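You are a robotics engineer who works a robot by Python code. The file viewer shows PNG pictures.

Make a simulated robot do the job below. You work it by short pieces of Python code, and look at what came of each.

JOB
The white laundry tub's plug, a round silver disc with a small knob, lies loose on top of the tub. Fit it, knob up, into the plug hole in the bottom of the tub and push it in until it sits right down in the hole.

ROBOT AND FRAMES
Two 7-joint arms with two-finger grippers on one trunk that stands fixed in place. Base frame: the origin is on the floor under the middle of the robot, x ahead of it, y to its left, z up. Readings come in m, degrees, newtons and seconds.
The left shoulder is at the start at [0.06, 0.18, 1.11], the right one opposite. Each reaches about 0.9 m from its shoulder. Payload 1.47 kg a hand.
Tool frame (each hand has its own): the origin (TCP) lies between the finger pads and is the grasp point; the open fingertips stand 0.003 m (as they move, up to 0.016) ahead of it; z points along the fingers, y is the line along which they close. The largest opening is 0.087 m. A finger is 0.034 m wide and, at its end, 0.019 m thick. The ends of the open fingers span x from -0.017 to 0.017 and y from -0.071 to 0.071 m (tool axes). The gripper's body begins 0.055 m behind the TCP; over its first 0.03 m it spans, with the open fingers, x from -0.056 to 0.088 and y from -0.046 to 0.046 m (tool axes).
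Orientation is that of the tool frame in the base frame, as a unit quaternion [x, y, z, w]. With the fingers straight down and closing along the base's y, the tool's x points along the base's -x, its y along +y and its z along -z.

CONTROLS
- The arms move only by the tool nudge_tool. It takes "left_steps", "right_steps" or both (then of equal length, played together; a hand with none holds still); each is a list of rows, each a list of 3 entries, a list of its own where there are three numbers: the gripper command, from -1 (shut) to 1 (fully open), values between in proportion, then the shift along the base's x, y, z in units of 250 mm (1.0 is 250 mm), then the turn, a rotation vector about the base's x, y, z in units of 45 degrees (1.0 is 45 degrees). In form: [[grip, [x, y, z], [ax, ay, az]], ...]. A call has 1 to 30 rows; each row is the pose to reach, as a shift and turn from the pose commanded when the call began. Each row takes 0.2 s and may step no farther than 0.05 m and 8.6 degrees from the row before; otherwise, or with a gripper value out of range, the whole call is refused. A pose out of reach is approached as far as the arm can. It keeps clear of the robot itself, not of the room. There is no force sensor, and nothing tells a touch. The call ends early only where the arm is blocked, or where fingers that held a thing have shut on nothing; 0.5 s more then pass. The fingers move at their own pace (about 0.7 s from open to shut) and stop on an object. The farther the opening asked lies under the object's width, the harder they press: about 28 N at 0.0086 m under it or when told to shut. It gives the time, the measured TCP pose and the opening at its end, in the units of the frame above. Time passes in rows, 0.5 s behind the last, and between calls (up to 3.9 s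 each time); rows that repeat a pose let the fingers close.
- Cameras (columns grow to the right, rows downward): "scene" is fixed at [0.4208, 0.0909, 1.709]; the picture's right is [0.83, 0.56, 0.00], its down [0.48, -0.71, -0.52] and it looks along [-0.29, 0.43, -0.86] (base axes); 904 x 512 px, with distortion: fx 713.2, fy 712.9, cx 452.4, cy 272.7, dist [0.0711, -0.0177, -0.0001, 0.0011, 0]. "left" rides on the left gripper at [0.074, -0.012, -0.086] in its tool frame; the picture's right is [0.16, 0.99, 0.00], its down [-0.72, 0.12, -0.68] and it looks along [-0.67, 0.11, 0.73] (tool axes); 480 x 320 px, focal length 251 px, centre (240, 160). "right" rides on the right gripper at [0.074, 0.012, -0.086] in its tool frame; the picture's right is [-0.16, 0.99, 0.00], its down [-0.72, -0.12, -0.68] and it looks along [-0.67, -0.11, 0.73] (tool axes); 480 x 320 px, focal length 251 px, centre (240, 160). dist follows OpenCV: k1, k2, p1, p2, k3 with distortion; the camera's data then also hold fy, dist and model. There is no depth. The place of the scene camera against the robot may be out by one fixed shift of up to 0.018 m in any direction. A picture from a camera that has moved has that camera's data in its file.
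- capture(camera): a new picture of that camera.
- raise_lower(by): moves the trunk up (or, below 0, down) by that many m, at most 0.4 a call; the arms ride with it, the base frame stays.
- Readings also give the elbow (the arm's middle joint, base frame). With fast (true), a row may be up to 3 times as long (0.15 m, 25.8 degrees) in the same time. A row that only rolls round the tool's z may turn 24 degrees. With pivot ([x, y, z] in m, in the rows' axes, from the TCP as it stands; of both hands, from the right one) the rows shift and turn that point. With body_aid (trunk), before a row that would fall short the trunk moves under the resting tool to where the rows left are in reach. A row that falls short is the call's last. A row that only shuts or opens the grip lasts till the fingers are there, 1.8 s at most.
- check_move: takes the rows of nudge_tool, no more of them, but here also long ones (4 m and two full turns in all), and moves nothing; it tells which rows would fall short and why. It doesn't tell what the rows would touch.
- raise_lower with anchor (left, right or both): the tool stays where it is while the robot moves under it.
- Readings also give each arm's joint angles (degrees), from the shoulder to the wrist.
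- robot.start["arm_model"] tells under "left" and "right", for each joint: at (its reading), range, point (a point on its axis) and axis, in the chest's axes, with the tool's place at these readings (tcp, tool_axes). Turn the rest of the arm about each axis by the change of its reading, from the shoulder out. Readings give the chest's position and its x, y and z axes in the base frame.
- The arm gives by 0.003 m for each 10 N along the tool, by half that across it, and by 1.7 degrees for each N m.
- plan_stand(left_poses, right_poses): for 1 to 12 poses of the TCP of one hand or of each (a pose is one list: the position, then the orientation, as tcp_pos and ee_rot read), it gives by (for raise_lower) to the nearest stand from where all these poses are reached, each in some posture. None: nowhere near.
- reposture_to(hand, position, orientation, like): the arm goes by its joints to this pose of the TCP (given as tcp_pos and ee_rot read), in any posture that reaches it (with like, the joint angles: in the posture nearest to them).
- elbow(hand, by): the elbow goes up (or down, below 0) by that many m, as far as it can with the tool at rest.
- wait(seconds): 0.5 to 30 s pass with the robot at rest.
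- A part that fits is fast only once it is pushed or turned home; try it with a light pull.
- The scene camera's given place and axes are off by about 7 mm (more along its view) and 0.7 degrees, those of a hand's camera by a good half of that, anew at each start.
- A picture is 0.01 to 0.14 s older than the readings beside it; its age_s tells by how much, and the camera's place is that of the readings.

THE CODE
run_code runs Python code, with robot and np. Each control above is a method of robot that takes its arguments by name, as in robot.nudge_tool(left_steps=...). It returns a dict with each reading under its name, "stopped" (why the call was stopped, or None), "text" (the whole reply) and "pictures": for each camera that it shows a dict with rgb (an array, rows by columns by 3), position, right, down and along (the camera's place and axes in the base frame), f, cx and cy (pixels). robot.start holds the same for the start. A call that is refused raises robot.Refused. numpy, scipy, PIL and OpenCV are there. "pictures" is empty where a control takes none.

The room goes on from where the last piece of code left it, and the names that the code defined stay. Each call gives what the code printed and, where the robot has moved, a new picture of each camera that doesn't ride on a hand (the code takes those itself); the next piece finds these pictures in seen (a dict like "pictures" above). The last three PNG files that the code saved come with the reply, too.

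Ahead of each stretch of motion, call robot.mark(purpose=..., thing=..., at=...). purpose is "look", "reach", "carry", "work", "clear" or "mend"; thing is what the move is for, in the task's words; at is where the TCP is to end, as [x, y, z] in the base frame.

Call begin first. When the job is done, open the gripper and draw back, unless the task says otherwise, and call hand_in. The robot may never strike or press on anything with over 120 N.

Request:
begin()

```text
The code runs in /workdir/runs/start0.
time_s: 0.0
left_tcp_pos: [0.0682, 0.5814, 1.0974]
left_ee_rot: [0.0, 1.0, 0.0, 0.0]
left_opening: 0.0867
left_joint angles: [71.8, -8.9, -14.6, 114.8, -4.2, 53.8, -84.8]
left_elbow: [0.046, 0.2893, 1.4608]
right_tcp_pos: [0.5459, 0.0707, 1.1481]
right_ee_rot: [0.0, 1.0, 0.0, 0.0]
right_opening: 0.0866
right_joint angles: [-38.9, 40.7, -9.9, 77.3, -11.2, 73.2, 35.1]
right_elbow: [0.2721, -0.1111, 1.4027]
trunk travel left (down, up): [-0.109, 0.121]
chest position: [0.03, -0.0008, 1.1098]
chest axes: [[1.0, 0.0002, 0.0], [-0.0002, 1.0, 0.0], [0.0, 0.0, 1.0]]
at 0 s; pictures: scene
```

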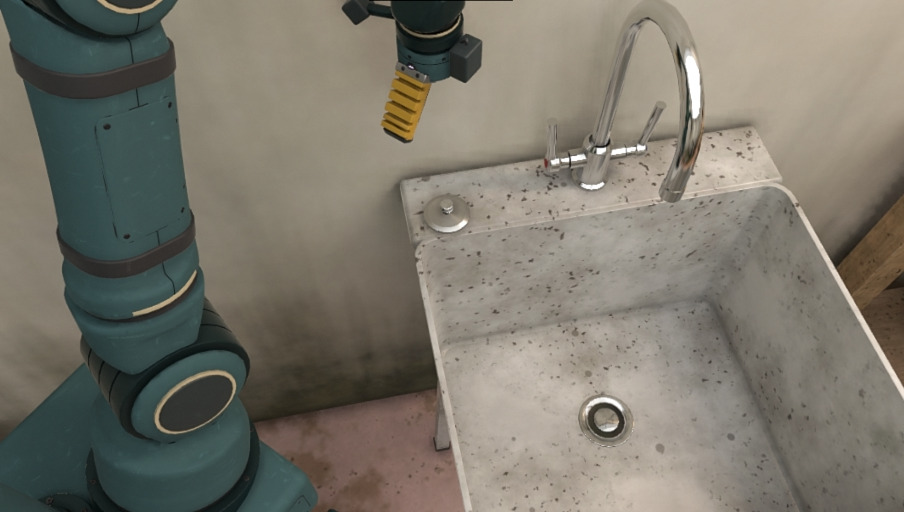

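```python
from PIL import Image
import cv2, json
s=robot.start
print(s.keys())
print(s['arm_model'])
for k,v in s['pictures'].items(): print(k,{a:b for a,b in v.items() if a!='rgb'})
Image.fromarray(s['pictures']['scene']['rgb']).resize((1808,1024),Image.LANCZOS).save('scene0.png')
for c in ['left','right']:
    r=robot.capture(camera=c); p=r['pictures'][c]
    print({a:b for a,b in p.items() if a!='rgb'})
    globals()['p0'+c]=p
    Image.fromarray(p['rgb']).resize((960,640),Image.LANCZOS).save(c+'0.png')
```

```text
dict_keys(['stopped', 'text', 'time_s', 'left_tcp_pos', 'left_ee_rot', 'left_opening', 'left_joint angles', 'left_elbow', 'right_tcp_pos', 'right_ee_rot', 'right_opening', 'right_joint angles', 'right_elbow', 'trunk travel left (down, up)', 'chest position', 'chest axes', 'pictures', 'arm_model'])
{'left': {'at': [71.83, -8.88, -14.64, 114.81, -4.17, 53.81, -84.83], 'range': [[-129.0, 129.0], [-84.0, 118.0], [-147.0, 147.0], [2.0, 147.0], [-164.0, 164.0], [-115.0, 115.0], [-172.0, 172.0]], 'point': [[0.03, 0.1229, -0.1556], [0.03, 0.1797, 0.0], [0.0248, 0.2017, 0.1069], [0.0147, 0.2896, 0.3487], [0.0218, 0.3983, 0.3154], [0.0384, 0.5819, 0.1805], [0.0384, 0.5819, 0.1105]], 'axis': [[0.0, 0.3429, 0.9394], [-0.9502, 0.2929, -0.1069], [0.0481, -0.2011, -0.9784], [-0.9972, 0.0471, -0.0587], [-0.0727, -0.8038, 0.5905], [-0.9959, 0.0901, 0.0], [0.0, 0.0, 1.0]], 'slides': [False, False, False, False, False, False, False], 'tcp': [0.0384, 0.5819, -0.0119], 'tool_axes': [[-1.0, 0.0, 0.0], [0.0, 1.0, 0.0], [0.0, 0.0, -1.0]]}, 'right': {'at': [-38.93, 40.68, -9.87, 77.33, -11.19, 73.19, 35.07], 'range': [[-129.0, 129.0], [-84.0, 118.0], [-147.0, 147.0], [2.0, 147.0], [-164.0, 164.0], [-115.0, 115.0], [-172.0, 172.0]], 'point': [[0.03, -0.1229, -0.1556], [0.03, -0.1797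, 0.0], [0.0854, -0.1661, 0.0931], [0.2404, -0.1142, 0.2921], [0.3376, -0.0549, 0.2963], [0.5166, 0.0708, 0.2302], [0.5166, 0.0708, 0.1602]], 'axis': [[0.0, 0.3429, -0.9394], [-0.6283, 0.7308, 0.2668], [0.5071, 0.1247, 0.8528], [-0.5179, 0.835, 0.1858], [0.7834, 0.5502, -0.2892], [-0.5747, 0.8183, 0.0], [0.0, 0.0001, -1.0]], 'slides': [False, False, False, False, False, False, False], 'tcp': [0.5166, 0.0708, 0.0378], 'tool_axes': [[-1.0, -0.0002, 0.0], [-0.0002, 1.0, 0.0001], [0.0, 0.0001, -1.0]]}}
scene {'position': array([0.4208, 0.0909, 1.709 ]), 'right': array([0.8306, 0.5568, 0.    ]), 'down': array([ 0.477 , -0.7116, -0.5158]), 'along': array([-0.2872,  0.4285, -0.8567]), 'f': 713.2, 'cx': 452.4, 'cy': 272.7, 'fy': 712.9, 'dist': array([ 0.0711, -0.0177, -0.0001,  0.0011,  0.    ]), 'model': 'radial', 'age_s': 0.059}
right {'position': array([0.4729, 0.0821, 1.2334]), 'right': array([1.588e-01, 9.873e-01, 4.000e-04]), 'down': array([ 0.7228, -0.1165,  0.6812]), 'along': array([ 0.6726, -0.108 , -0.732 ]), 'f': 251.2, 'cx': 240.0, 'cy': 160.0, 'age_s': 0.043}
left {'position': array([-0.0054,  0.5691,  1.1836]), 'right': array([-1.576e-01,  9.875e-01, -4.000e-04]), 'down': array([0.7245, 0.1158, 0.6795]), 'along': array([ 0.6711,  0.1068, -0.7337]), 'f': 251.2, 'cx': 240.0, 'cy': 160.0, 'age_s': 0.016}
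{'position': array([-0.0054,  0.5691,  1.1836]), 'right': array([-1.576e-01,  9.875e-01, -4.000e-04]), 'down': array([0.7245, 0.1158, 0.6795]), 'along': array([ 0.6711,  0.1068, -0.7337]), 'f': 251.2, 'cx': 240.0, 'cy': 160.0, 'age_s': 0.016}
{'position': array([0.4729, 0.0821, 1.2334]), 'right': array([1.588e-01, 9.873e-01, 4.000e-04]), 'down': array([ 0.7228, -0.1165,  0.6812]), 'along': array([ 0.6726, -0.108 , -0.732 ]), 'f': 251.2, 'cx': 240.0, 'cy': 160.0, 'age_s': 0.043}
at 0 s; pictures: scene0.png, left0.png, right0.png
```

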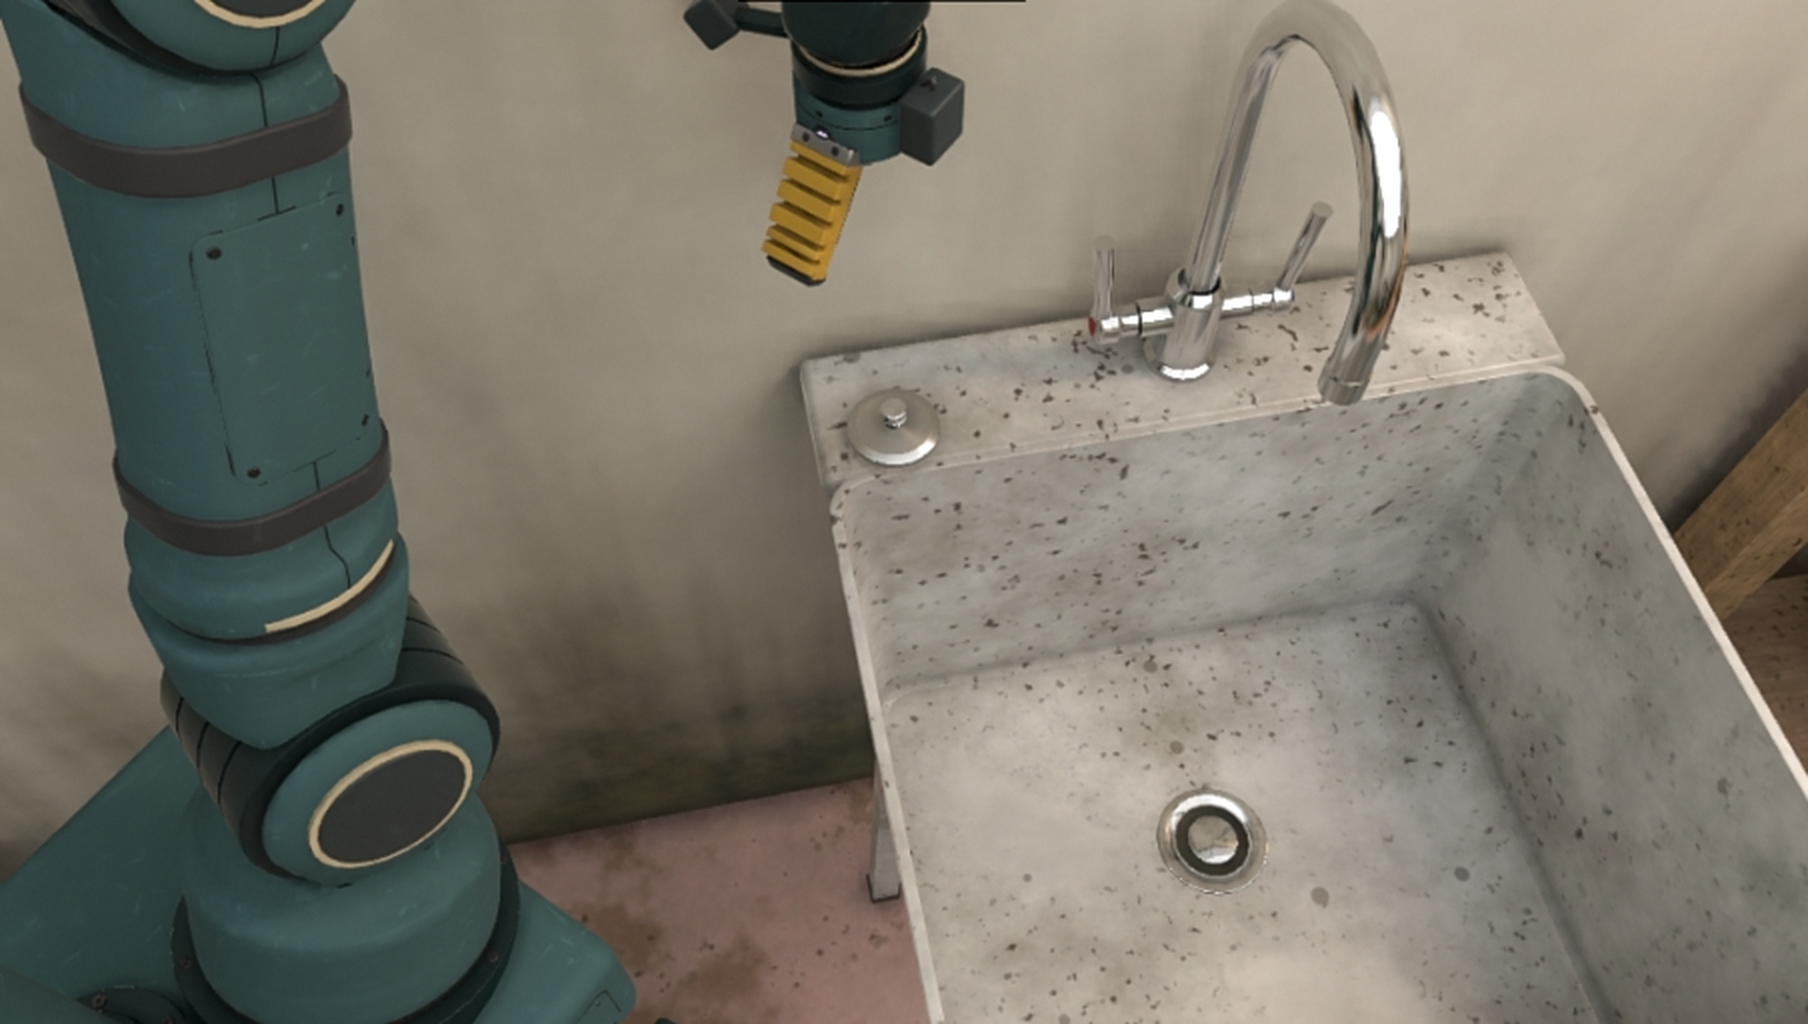

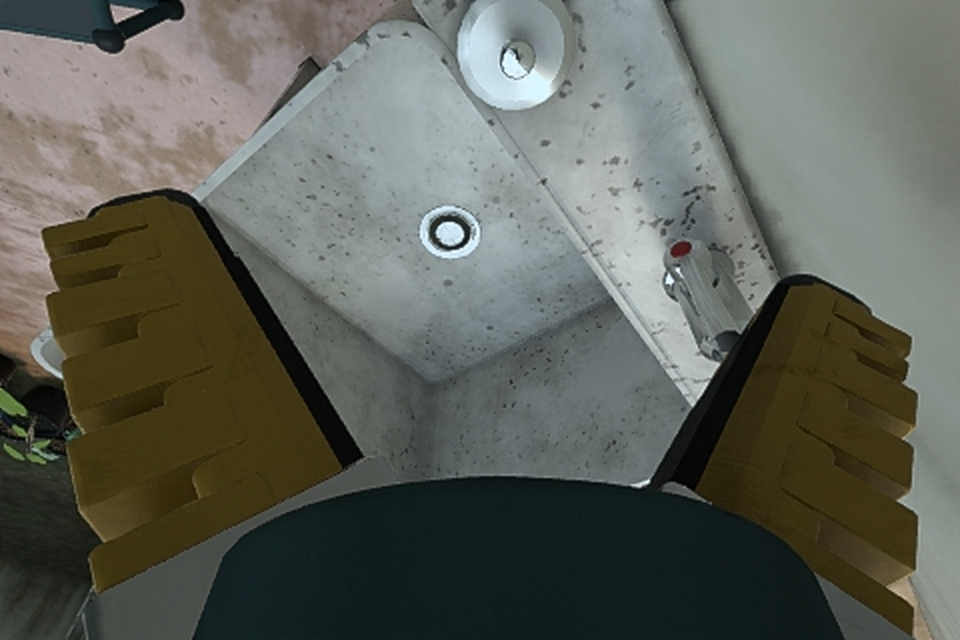

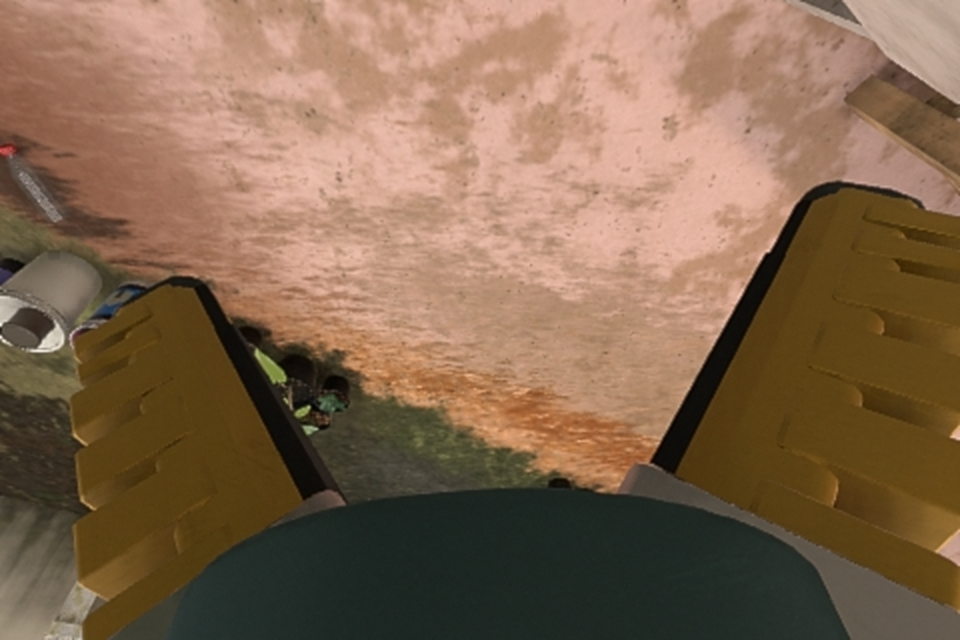

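```python
from scipy.spatial.transform import Rotation as Rot
sc0=s['pictures']['scene']
def Rc(p): 
    R=np.array([p['right'],p['down'],p['along']]).T
    u,_,vt=np.linalg.svd(R); return u@vt
def ray(p,u,v):
    K=np.array([[p['f'],0,p['cx']],[0,p.get('fy',p['f']),p['cy']],[0,0,1]])
    d=np.array(p.get('dist',np.zeros(5)),float)
    xy=cv2.undistortPoints(np.array([[[u,v]]],float),K,d)[0,0]
    r=Rc(p)@np.array([xy[0],xy[1],1]); return np.array(p['position'],float), r/np.linalg.norm(r)
def proj(p,X):
    X=np.atleast_2d(np.array(X,float))
    K=np.array([[p['f'],0,p['cx']],[0,p.get('fy',p['f']),p['cy']],[0,0,1]])
    d=np.array(p.get('dist',np.zeros(5)),float)
    Xc=(X-p['position'])@Rc(p)
    return cv2.projectPoints(Xc,np.zeros(3),np.zeros(3),K,d)[0][:,0,:]
def tri(*obs):
    A=np.zeros((3,3));b=np.zeros(3);rs=[]
    for p,u,v in obs:
        o,r=ray(p,u,v);M=np.eye(3)-np.outer(r,r);A+=M;b+=M@o;rs.append((o,M))
    X=np.linalg.solve(A,b)
    return X,[round(float(np.linalg.norm(M@(X-o))),4) for o,M in rs]
def onz(p,u,v,z):
    o,r=ray(p,u,v); return o+r*(z-o[2])/r[2]
def crop(p,u,v,w,k,name,h=None):
    h=h or w
    im=Image.fromarray(p['rgb']).crop((u-w,v-h,u+w,v+h)).resize((2*w*k,2*h*k),Image.BICUBIC); im.save(name); return im
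np.set_printoptions(precision=4,suppress=True)
print('knob',tri((sc0,447,205),(p0left,258.5,30)))
print('hole',tri((sc0,606,420),(p0left,225,116)))
print('red',tri((sc0,546,163),(p0left,340.5,124)))
crop(sc0,447,213,40,12,'a.png');crop(sc0,606,420,40,12,'b.png');crop(p0left,257,40,40,12,'c.png')
```

```text
knob (array([0.0731, 0.6005, 0.8767]), [0.003, 0.003])
hole (array([0.4095, 0.585 , 0.5381]), [0.006, 0.006])
red (array([0.1608, 0.7264, 0.9061]), [0.0041, 0.0041])
at 0 s; pictures: a.png, b.png, c.png
```

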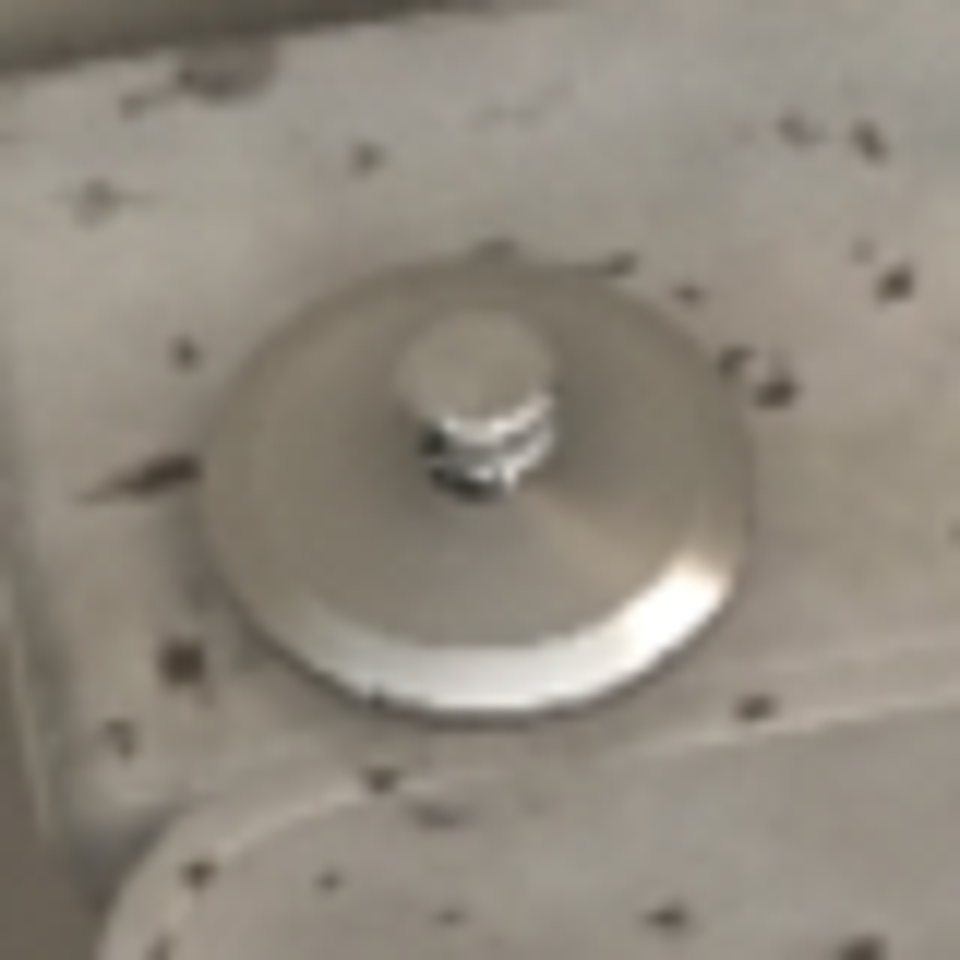

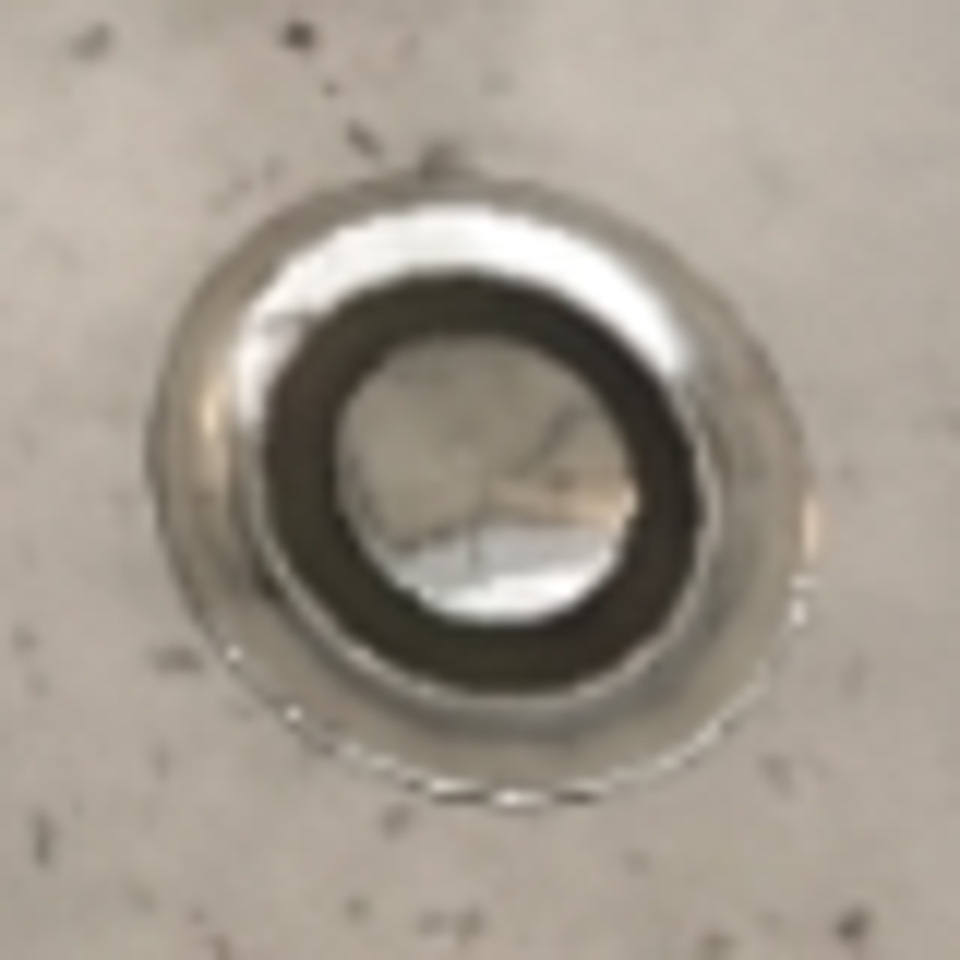

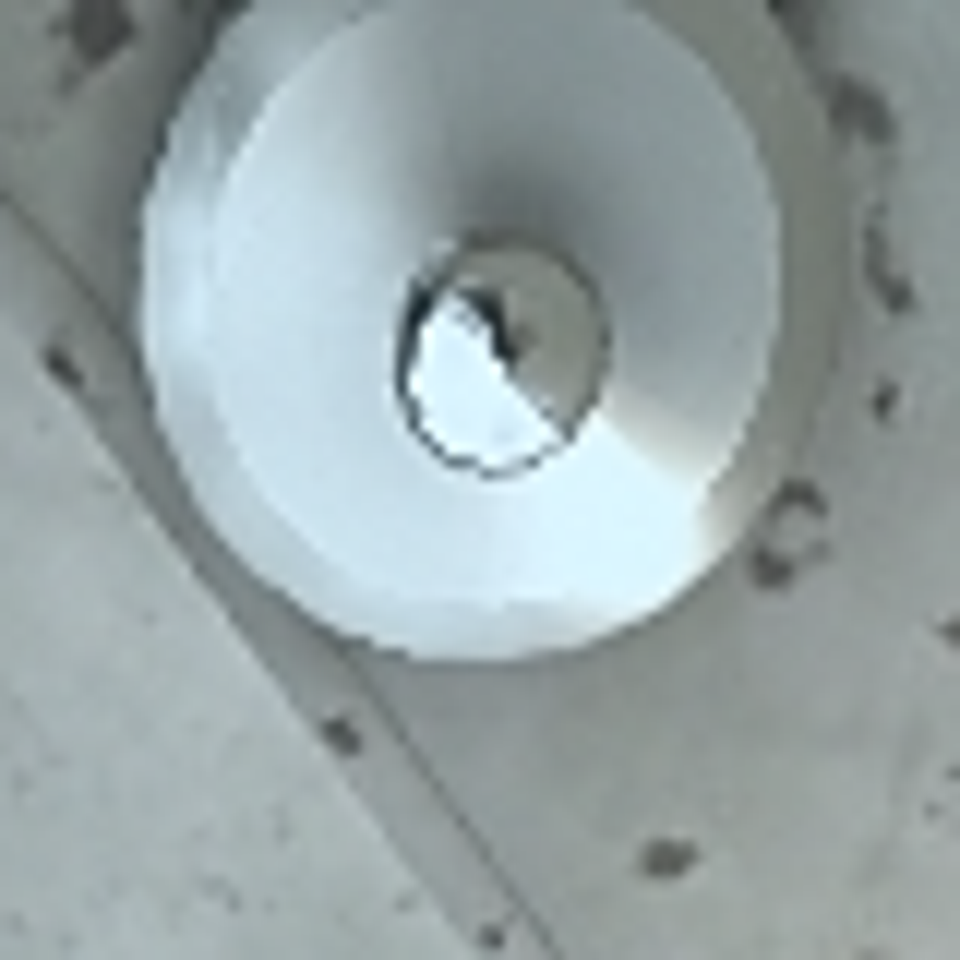

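```python
A=lambda x,y:(407+x/12,173+y/12)
C=lambda x,y:(217+x/12,0+y/12)
for a,c in [((755,705),(340,738)),((380,780),(62,370)),((775,388),(772,567)),((686,293),(882,400)),((620,265),(895,292)),((490,250),(860,105)),((478,370),(502,357)),((478,487),(488,285))]:
    print(tri((sc0,*A(*a)),(p0left,*C(*c))))
z=0.85
for n,uv in dict(bl=(402,181),br=(752,126),fl=(416,245),fr=(782,180),rimL=(468,510),rimR=(903,385),tapbase=(591,180)).items():
    print(n,onz(sc0,*uv,z))
for n,uv in dict(fbl=(443,348),fbr=(708,300),fr=(800,510)).items():
    print(n,onz(sc0,*uv,0.545))
for z in [0.95,1.0,1.05,1.1,1.15,1.2,1.25]:
    print(z,'spout',onz(sc0,671,196,z),'top',onz(sc0,660,10,z))
Image.fromarray(p0left['rgb']).crop((80,0,420,250)).resize((1360,1000),Image.BICUBIC).save('a.png')
Image.fromarray(sc0['rgb']).crop((380,100,904,512)).resize((1572,1236),Image.BICUBIC).save('b.png')
```

```text
(array([0.1185, 0.5933, 0.8546]), [0.0036, 0.0036])
(array([0.0868, 0.5595, 0.853 ]), [0.0035, 0.0035])
(array([0.0941, 0.635 , 0.8538]), [0.0036, 0.0036])
(array([0.0766, 0.6417, 0.853 ]), [0.0037, 0.0037])
(array([0.0671, 0.6406, 0.8525]), [0.0033, 0.0033])
(array([0.0522, 0.633 , 0.8523]), [0.0028, 0.0028])
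(array([0.0725, 0.6007, 0.8785]), [0.0028, 0.0028])
(array([0.0724, 0.6006, 0.8546]), [0.0029, 0.0029])
bl [-0.0216  0.6132  0.85  ]
br [0.3747 1.0079 0.85  ]
fl [0.0634 0.53   0.85  ]
fr [0.4527 0.9303 0.85  ]
rimL [0.3274 0.2627 0.85  ]
rimR [0.6931 0.6982 0.85  ]
tapbase [0.2161 0.7742 0.85  ]
fbl [0.1042 0.533  0.545 ]
fbr [0.4549 0.8867 0.545 ]
fr [0.7203 0.6157 0.545 ]
0.95 spout [0.3397 0.7288 0.95  ] top [0.1687 1.0504 0.95  ]
1.0 spout [0.3451 0.6867 1.    ] top [0.1853 0.9872 1.    ]
1.05 spout [0.3504 0.6447 1.05  ] top [0.2019 0.924  1.05  ]
1.1 spout [0.3558 0.6027 1.1   ] top [0.2185 0.8608 1.1   ]
1.15 spout [0.3611 0.5607 1.15  ] top [0.2351 0.7976 1.15  ]
1.2 spout [0.3664 0.5187 1.2   ] top [0.2517 0.7344 1.2   ]
1.25 spout [0.3718 0.4766 1.25  ] top [0.2683 0.6712 1.25  ]
at 0 s; pictures: a.png, b.png
```

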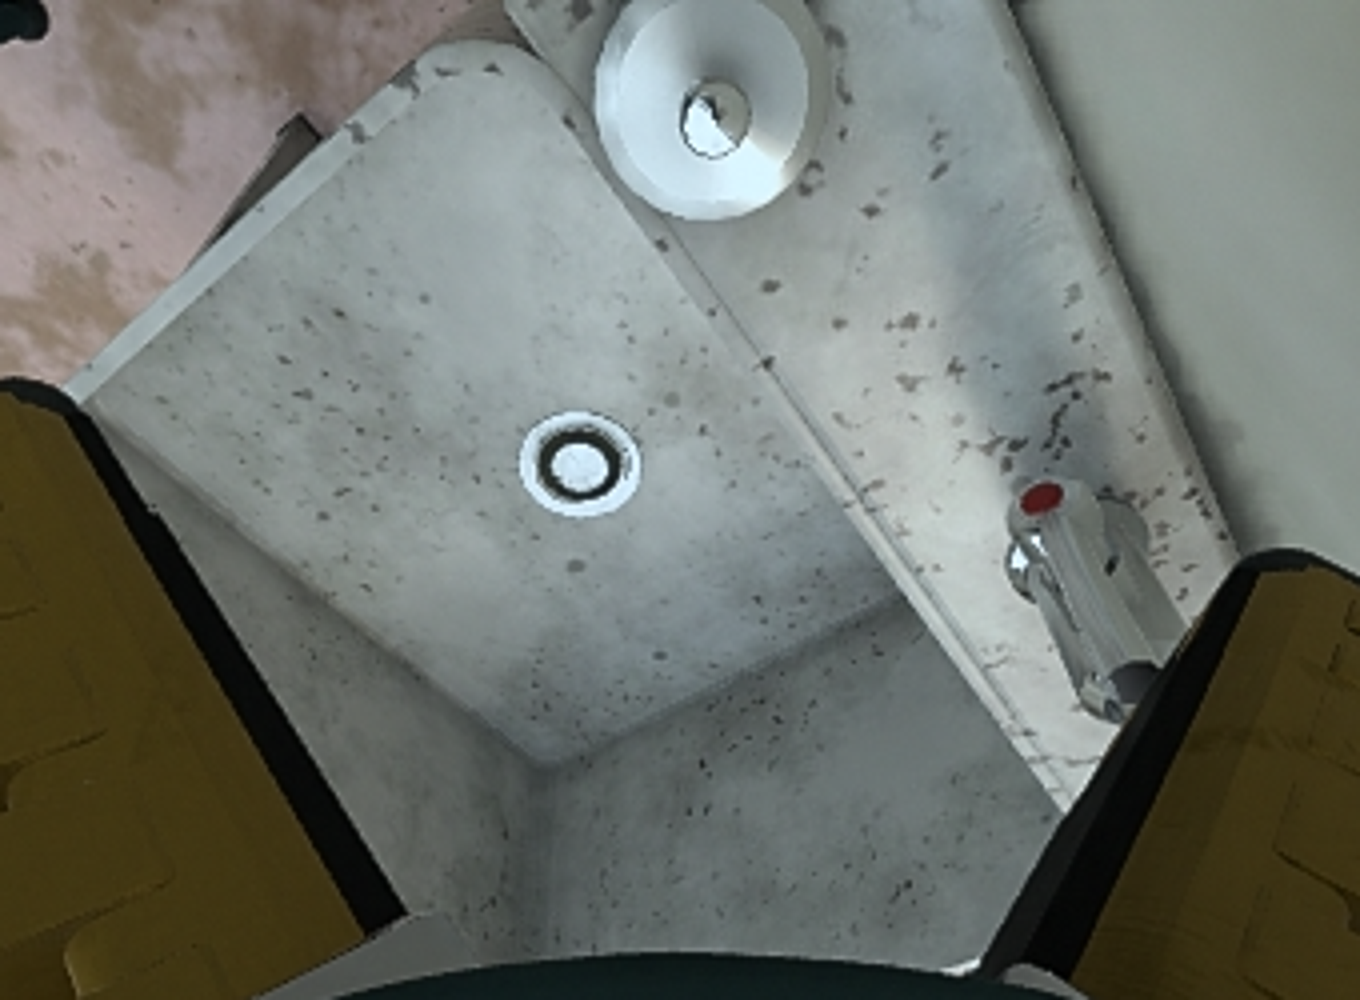

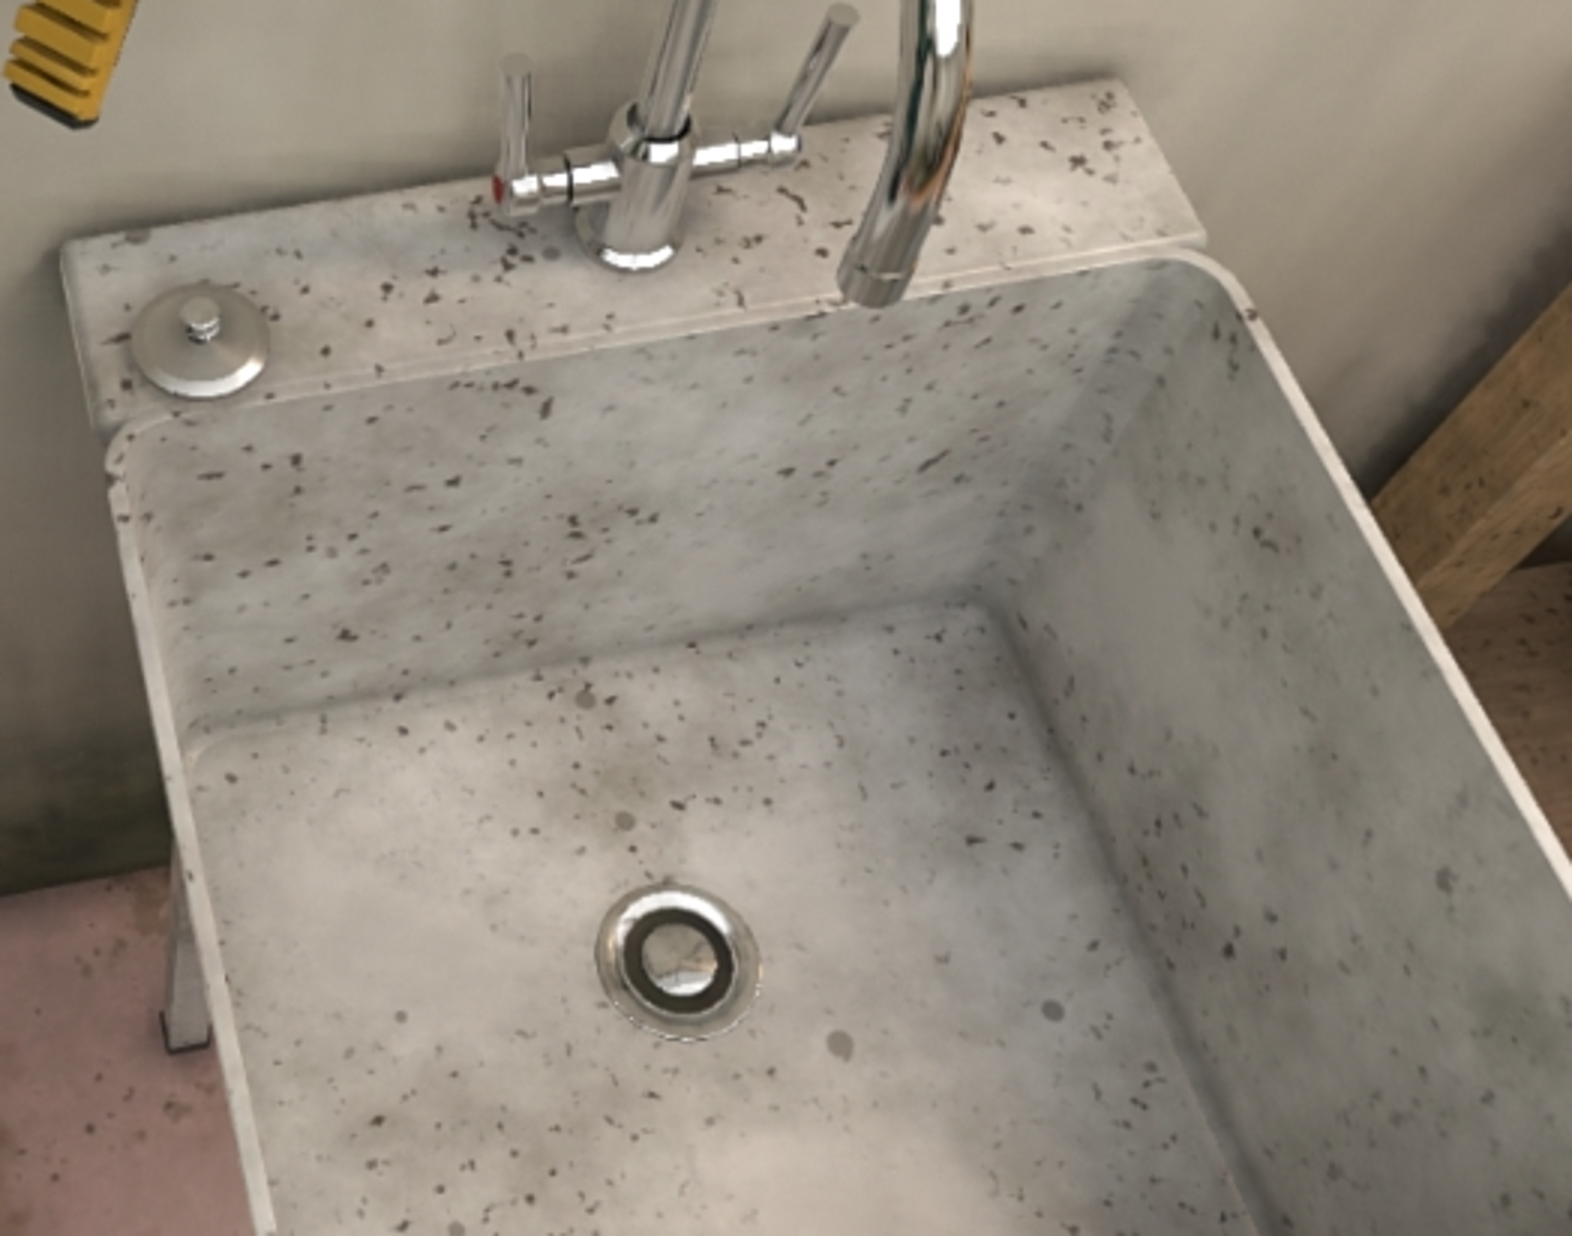

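```python
av=np.array([1,1,0])/2**.5; nv=np.array([1,-1,0])/2**.5
an=lambda X:np.array([X@av,X@nv,X[2]])
for uv in [(256,422),(340,406),(435,389)]:
    X=onz(sc0,*uv,0); print('wall foot',X,an(X))
for uv in [(332,0),(388,137)]:
    X=onz(p0left,*uv,0.853); print('ledge back',X,an(X))
print('plug',an(np.array([0.0725,0.6006,0.87])),'hole',an(np.array([0.4095,0.585,0.538])))
for uv in [(100,97),(180,20)]:
    X=onz(p0left,*uv,0.853); print('rim',X,an(X))
for uv in [(120,115),(215,192),(305,150)]:
    X=onz(p0left,*uv,0.545); print('floor',X,an(X))
B=lambda x,y:(380+x/3,100+y/3); L=lambda x,y:(80+x/4,y/4)
for b,l in [((840,1045),(576,566)),((1052,1011),(660,655)),((625,820),(672,399)),((401,1017),(425,298)),((680,805),(704,429)),((1229,948),(702,764))]:
    print(tri((sc0,*B(*b)),(p0left,*L(*l))))
T0=np.array(s['left_tcp_pos'])
def row(g,P,yaw,T=T0): return [g,list((np.array(P)-T)/0.25),[0,0,yaw/45]]
W=lambda a,n,z:a*av+n*nv+np.array([0,0,z])
rows=[row(0,[0.0725,0.6006,0.95],45),row(0,[0.0725,0.6006,0.88],45),row(-1,[0.0725,0.6006,0.92],45),row(-1,W(0.56,-0.14,0.9),45),row(-1,W(0.68,-0.12,0.66),45),row(-1,[0.4095,0.585,0.55],45)]
print(robot.check_move(left_steps=rows)['text'])
```

```text
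wall foot [-0.3153  0.3183  0.    ] [ 0.0021 -0.4481  0.    ]
wall foot [-0.169   0.4648  0.    ] [ 0.2092 -0.4482  0.    ]
wall foot [0.0033 0.6341 0.    ] [ 0.4508 -0.446   0.    ]
ledge back [0.0376 0.6809 0.853 ] [ 0.5081 -0.4549  0.853 ]
ledge back [0.2072 0.8507 0.853 ] [ 0.748 -0.455  0.853]
plug [ 0.476  -0.3734  0.87  ] hole [ 0.7032 -0.1241  0.538 ]
rim [0.2057 0.3962 0.853 ] [ 0.4256 -0.1347  0.853 ]
rim [0.0852 0.5115 0.853 ] [ 0.422  -0.3015  0.853 ]
floor [0.455  0.2811 0.545 ] [0.5205 0.1229 0.545 ]
floor [0.7634 0.5921 0.545 ] [0.9585 0.1212 0.545 ]
floor [0.4994 0.8693 0.545 ] [ 0.9679 -0.2616  0.545 ]
(array([0.5053, 0.5922, 0.5396]), [0.0071, 0.0071])
(array([0.5925, 0.6761, 0.54  ]), [0.0077, 0.0077])
(array([0.3446, 0.6434, 0.539 ]), [0.006, 0.006])
(array([0.2976, 0.4685, 0.5372]), [0.0056, 0.0056])
(array([0.3665, 0.6711, 0.5365]), [0.006, 0.006])
(array([0.6426, 0.7209, 0.6175]), [0.007, 0.007])
every row is in reach
at 0 s; pictures: scene
```

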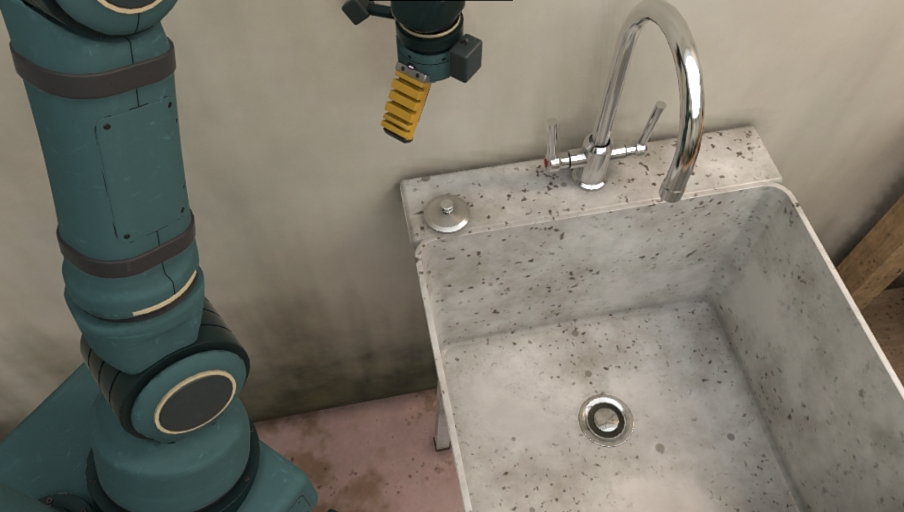

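```python
cmd=dict(P=T0.copy(),R=Rot.identity(),g=1.0)
Rdown=Rot.from_quat([0,1,0,0])
def show(r):
    for k in ['stopped','time_s','left_tcp_pos','left_ee_rot','left_opening','left_joint angles','left_elbow','chest position']: print(k,r.get(k))
def play(Ps,Rs,gs):
    rows=[[float(g),[float(x) for x in (np.array(P)-cmd['P'])/0.25],[float(x) for x in (R*cmd['R'].inv()).as_rotvec(degrees=True)/45]] for P,R,g in zip(Ps,Rs,gs)]
    r=robot.nudge_tool(left_steps=rows)
    cmd.update(P=np.array(Ps[-1],float),R=Rs[-1],g=gs[-1]); show(r); return r
def move(P,yaw=None,g=None,n=8,R=None):
    P=np.array(P,float); g=cmd['g'] if g is None else g
    R1=R if R is not None else (cmd['R'] if yaw is None else Rot.from_euler('z',yaw,degrees=True))
    dv=(R1*cmd['R'].inv()).as_rotvec()
    t=np.arange(1,n+1)/n; u=t*t*(3-2*t)
    return play([cmd['P']+(P-cmd['P'])*k for k in u],[Rot.from_rotvec(dv*k)*cmd['R'] for k in u],[g]*n)
def cap(c='left'):
    r=robot.capture(camera=c); p=r['pictures'][c]; p['tcp']=np.array(r['left_tcp_pos']) if 'left_tcp_pos' in r else None; p['rot']=r.get('left_ee_rot'); return p
robot.mark(purpose='reach',thing="the tub's plug",at=[0.0725,0.6,0.935])
r1=move([0.0725,0.6,0.935],yaw=45,g=0.0,n=9)
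p1=cap(); sc1=cap('scene')
print({a:b for a,b in p1.items() if a!='rgb'})
Image.fromarray(p1['rgb']).resize((1440,960),Image.BICUBIC).save('a.png')
crop(sc1,440,180,80,6,'b.png')
```

```text
stopped None
time_s 2.2
left_tcp_pos [0.0714, 0.6012, 0.9367]
left_ee_rot [-0.382, 0.924, -0.002, 0.002]
left_opening 0.0448
left_joint angles [72.9, 11.7, -17.1, 118.7, 6.6, 30.2, -49.3]
left_elbow [0.0828, 0.3989, 1.4021]
chest position [0.03, -0.0007, 1.1098]
{'position': array([0.0289, 0.5398, 1.0234]), 'right': array([-0.8092,  0.5875, -0.0056]), 'down': array([0.4271, 0.5948, 0.681 ]), 'along': array([ 0.4035,  0.5486, -0.7323]), 'f': 251.2, 'cx': 240.0, 'cy': 160.0, 'age_s': 0.042, 'tcp': None, 'rot': None}
at 2 s; pictures: scene, a.png, b.png
```

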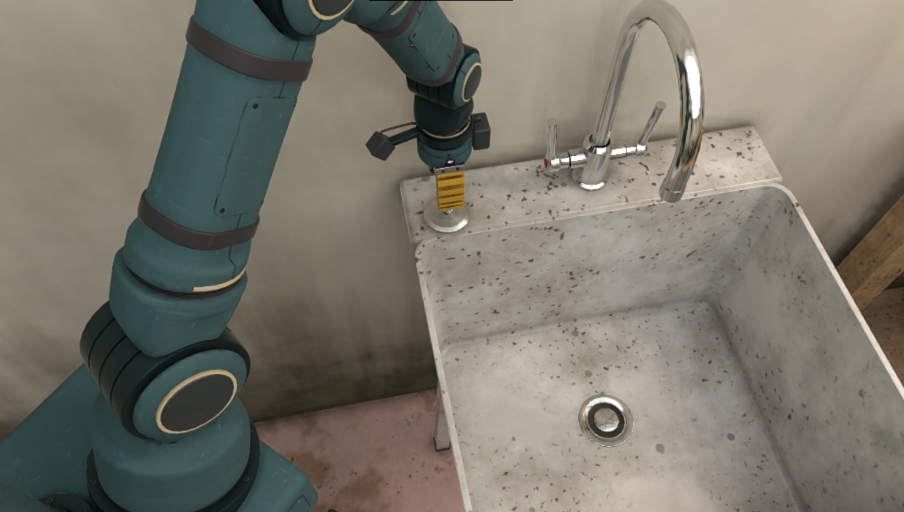

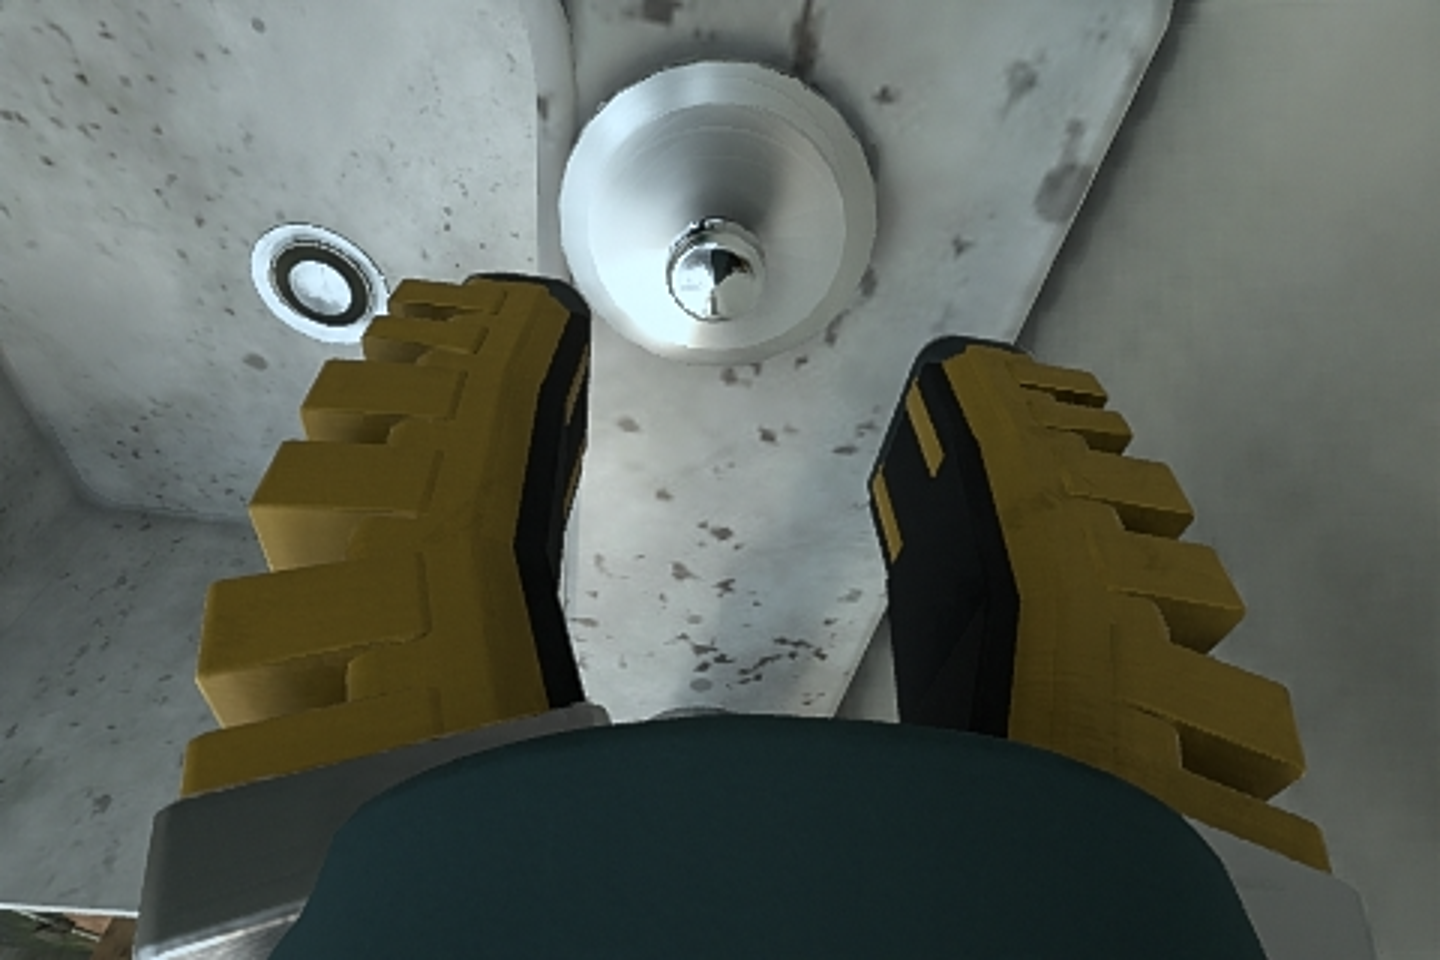

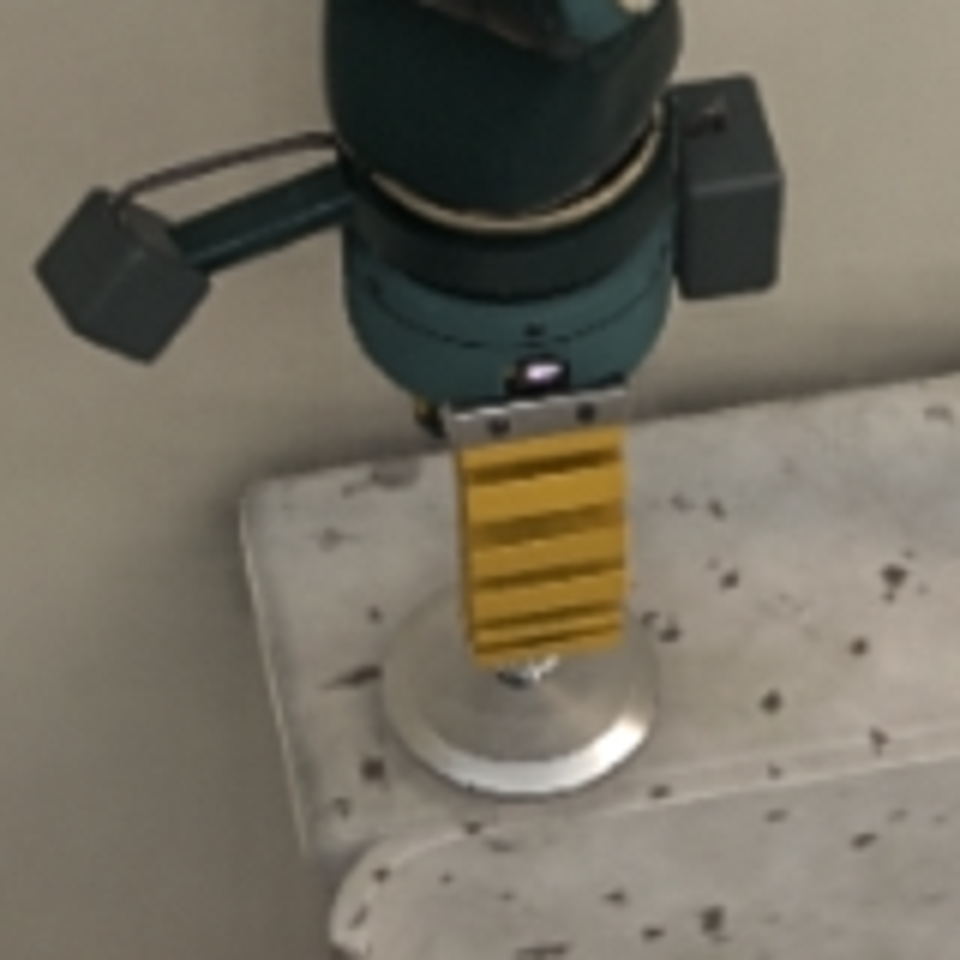

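```python
def ortho(p,a0,a1,n0,n1,z,res):
    aa,nn=np.meshgrid(np.arange(a0,a1,res),np.arange(n0,n1,res))
    X=aa[...,None]*av+nn[...,None]*nv+np.array([0,0,z])
    uv=proj(p,X.reshape(-1,3)).reshape(*aa.shape,2).astype(np.float32)-0.5
    return cv2.remap(p['rgb'],uv[...,0],uv[...,1],cv2.INTER_CUBIC)
ims=[ortho(p,0.41,0.72,-0.465,-0.315,0.853,0.0003) for p in (sc0,p0left,p1)]
Image.fromarray(np.vstack(ims)).save('a.png')
ims=[ortho(p,0.45,0.98,-0.32,0.13,0.54,0.0008) for p in (sc0,p0left,p1)]
Image.fromarray(np.hstack(ims)).save('b.png')
crop(p1,240,72,60,8,'c.png')
```

```text
at 2 s; pictures: a.png, b.png, c.png
```

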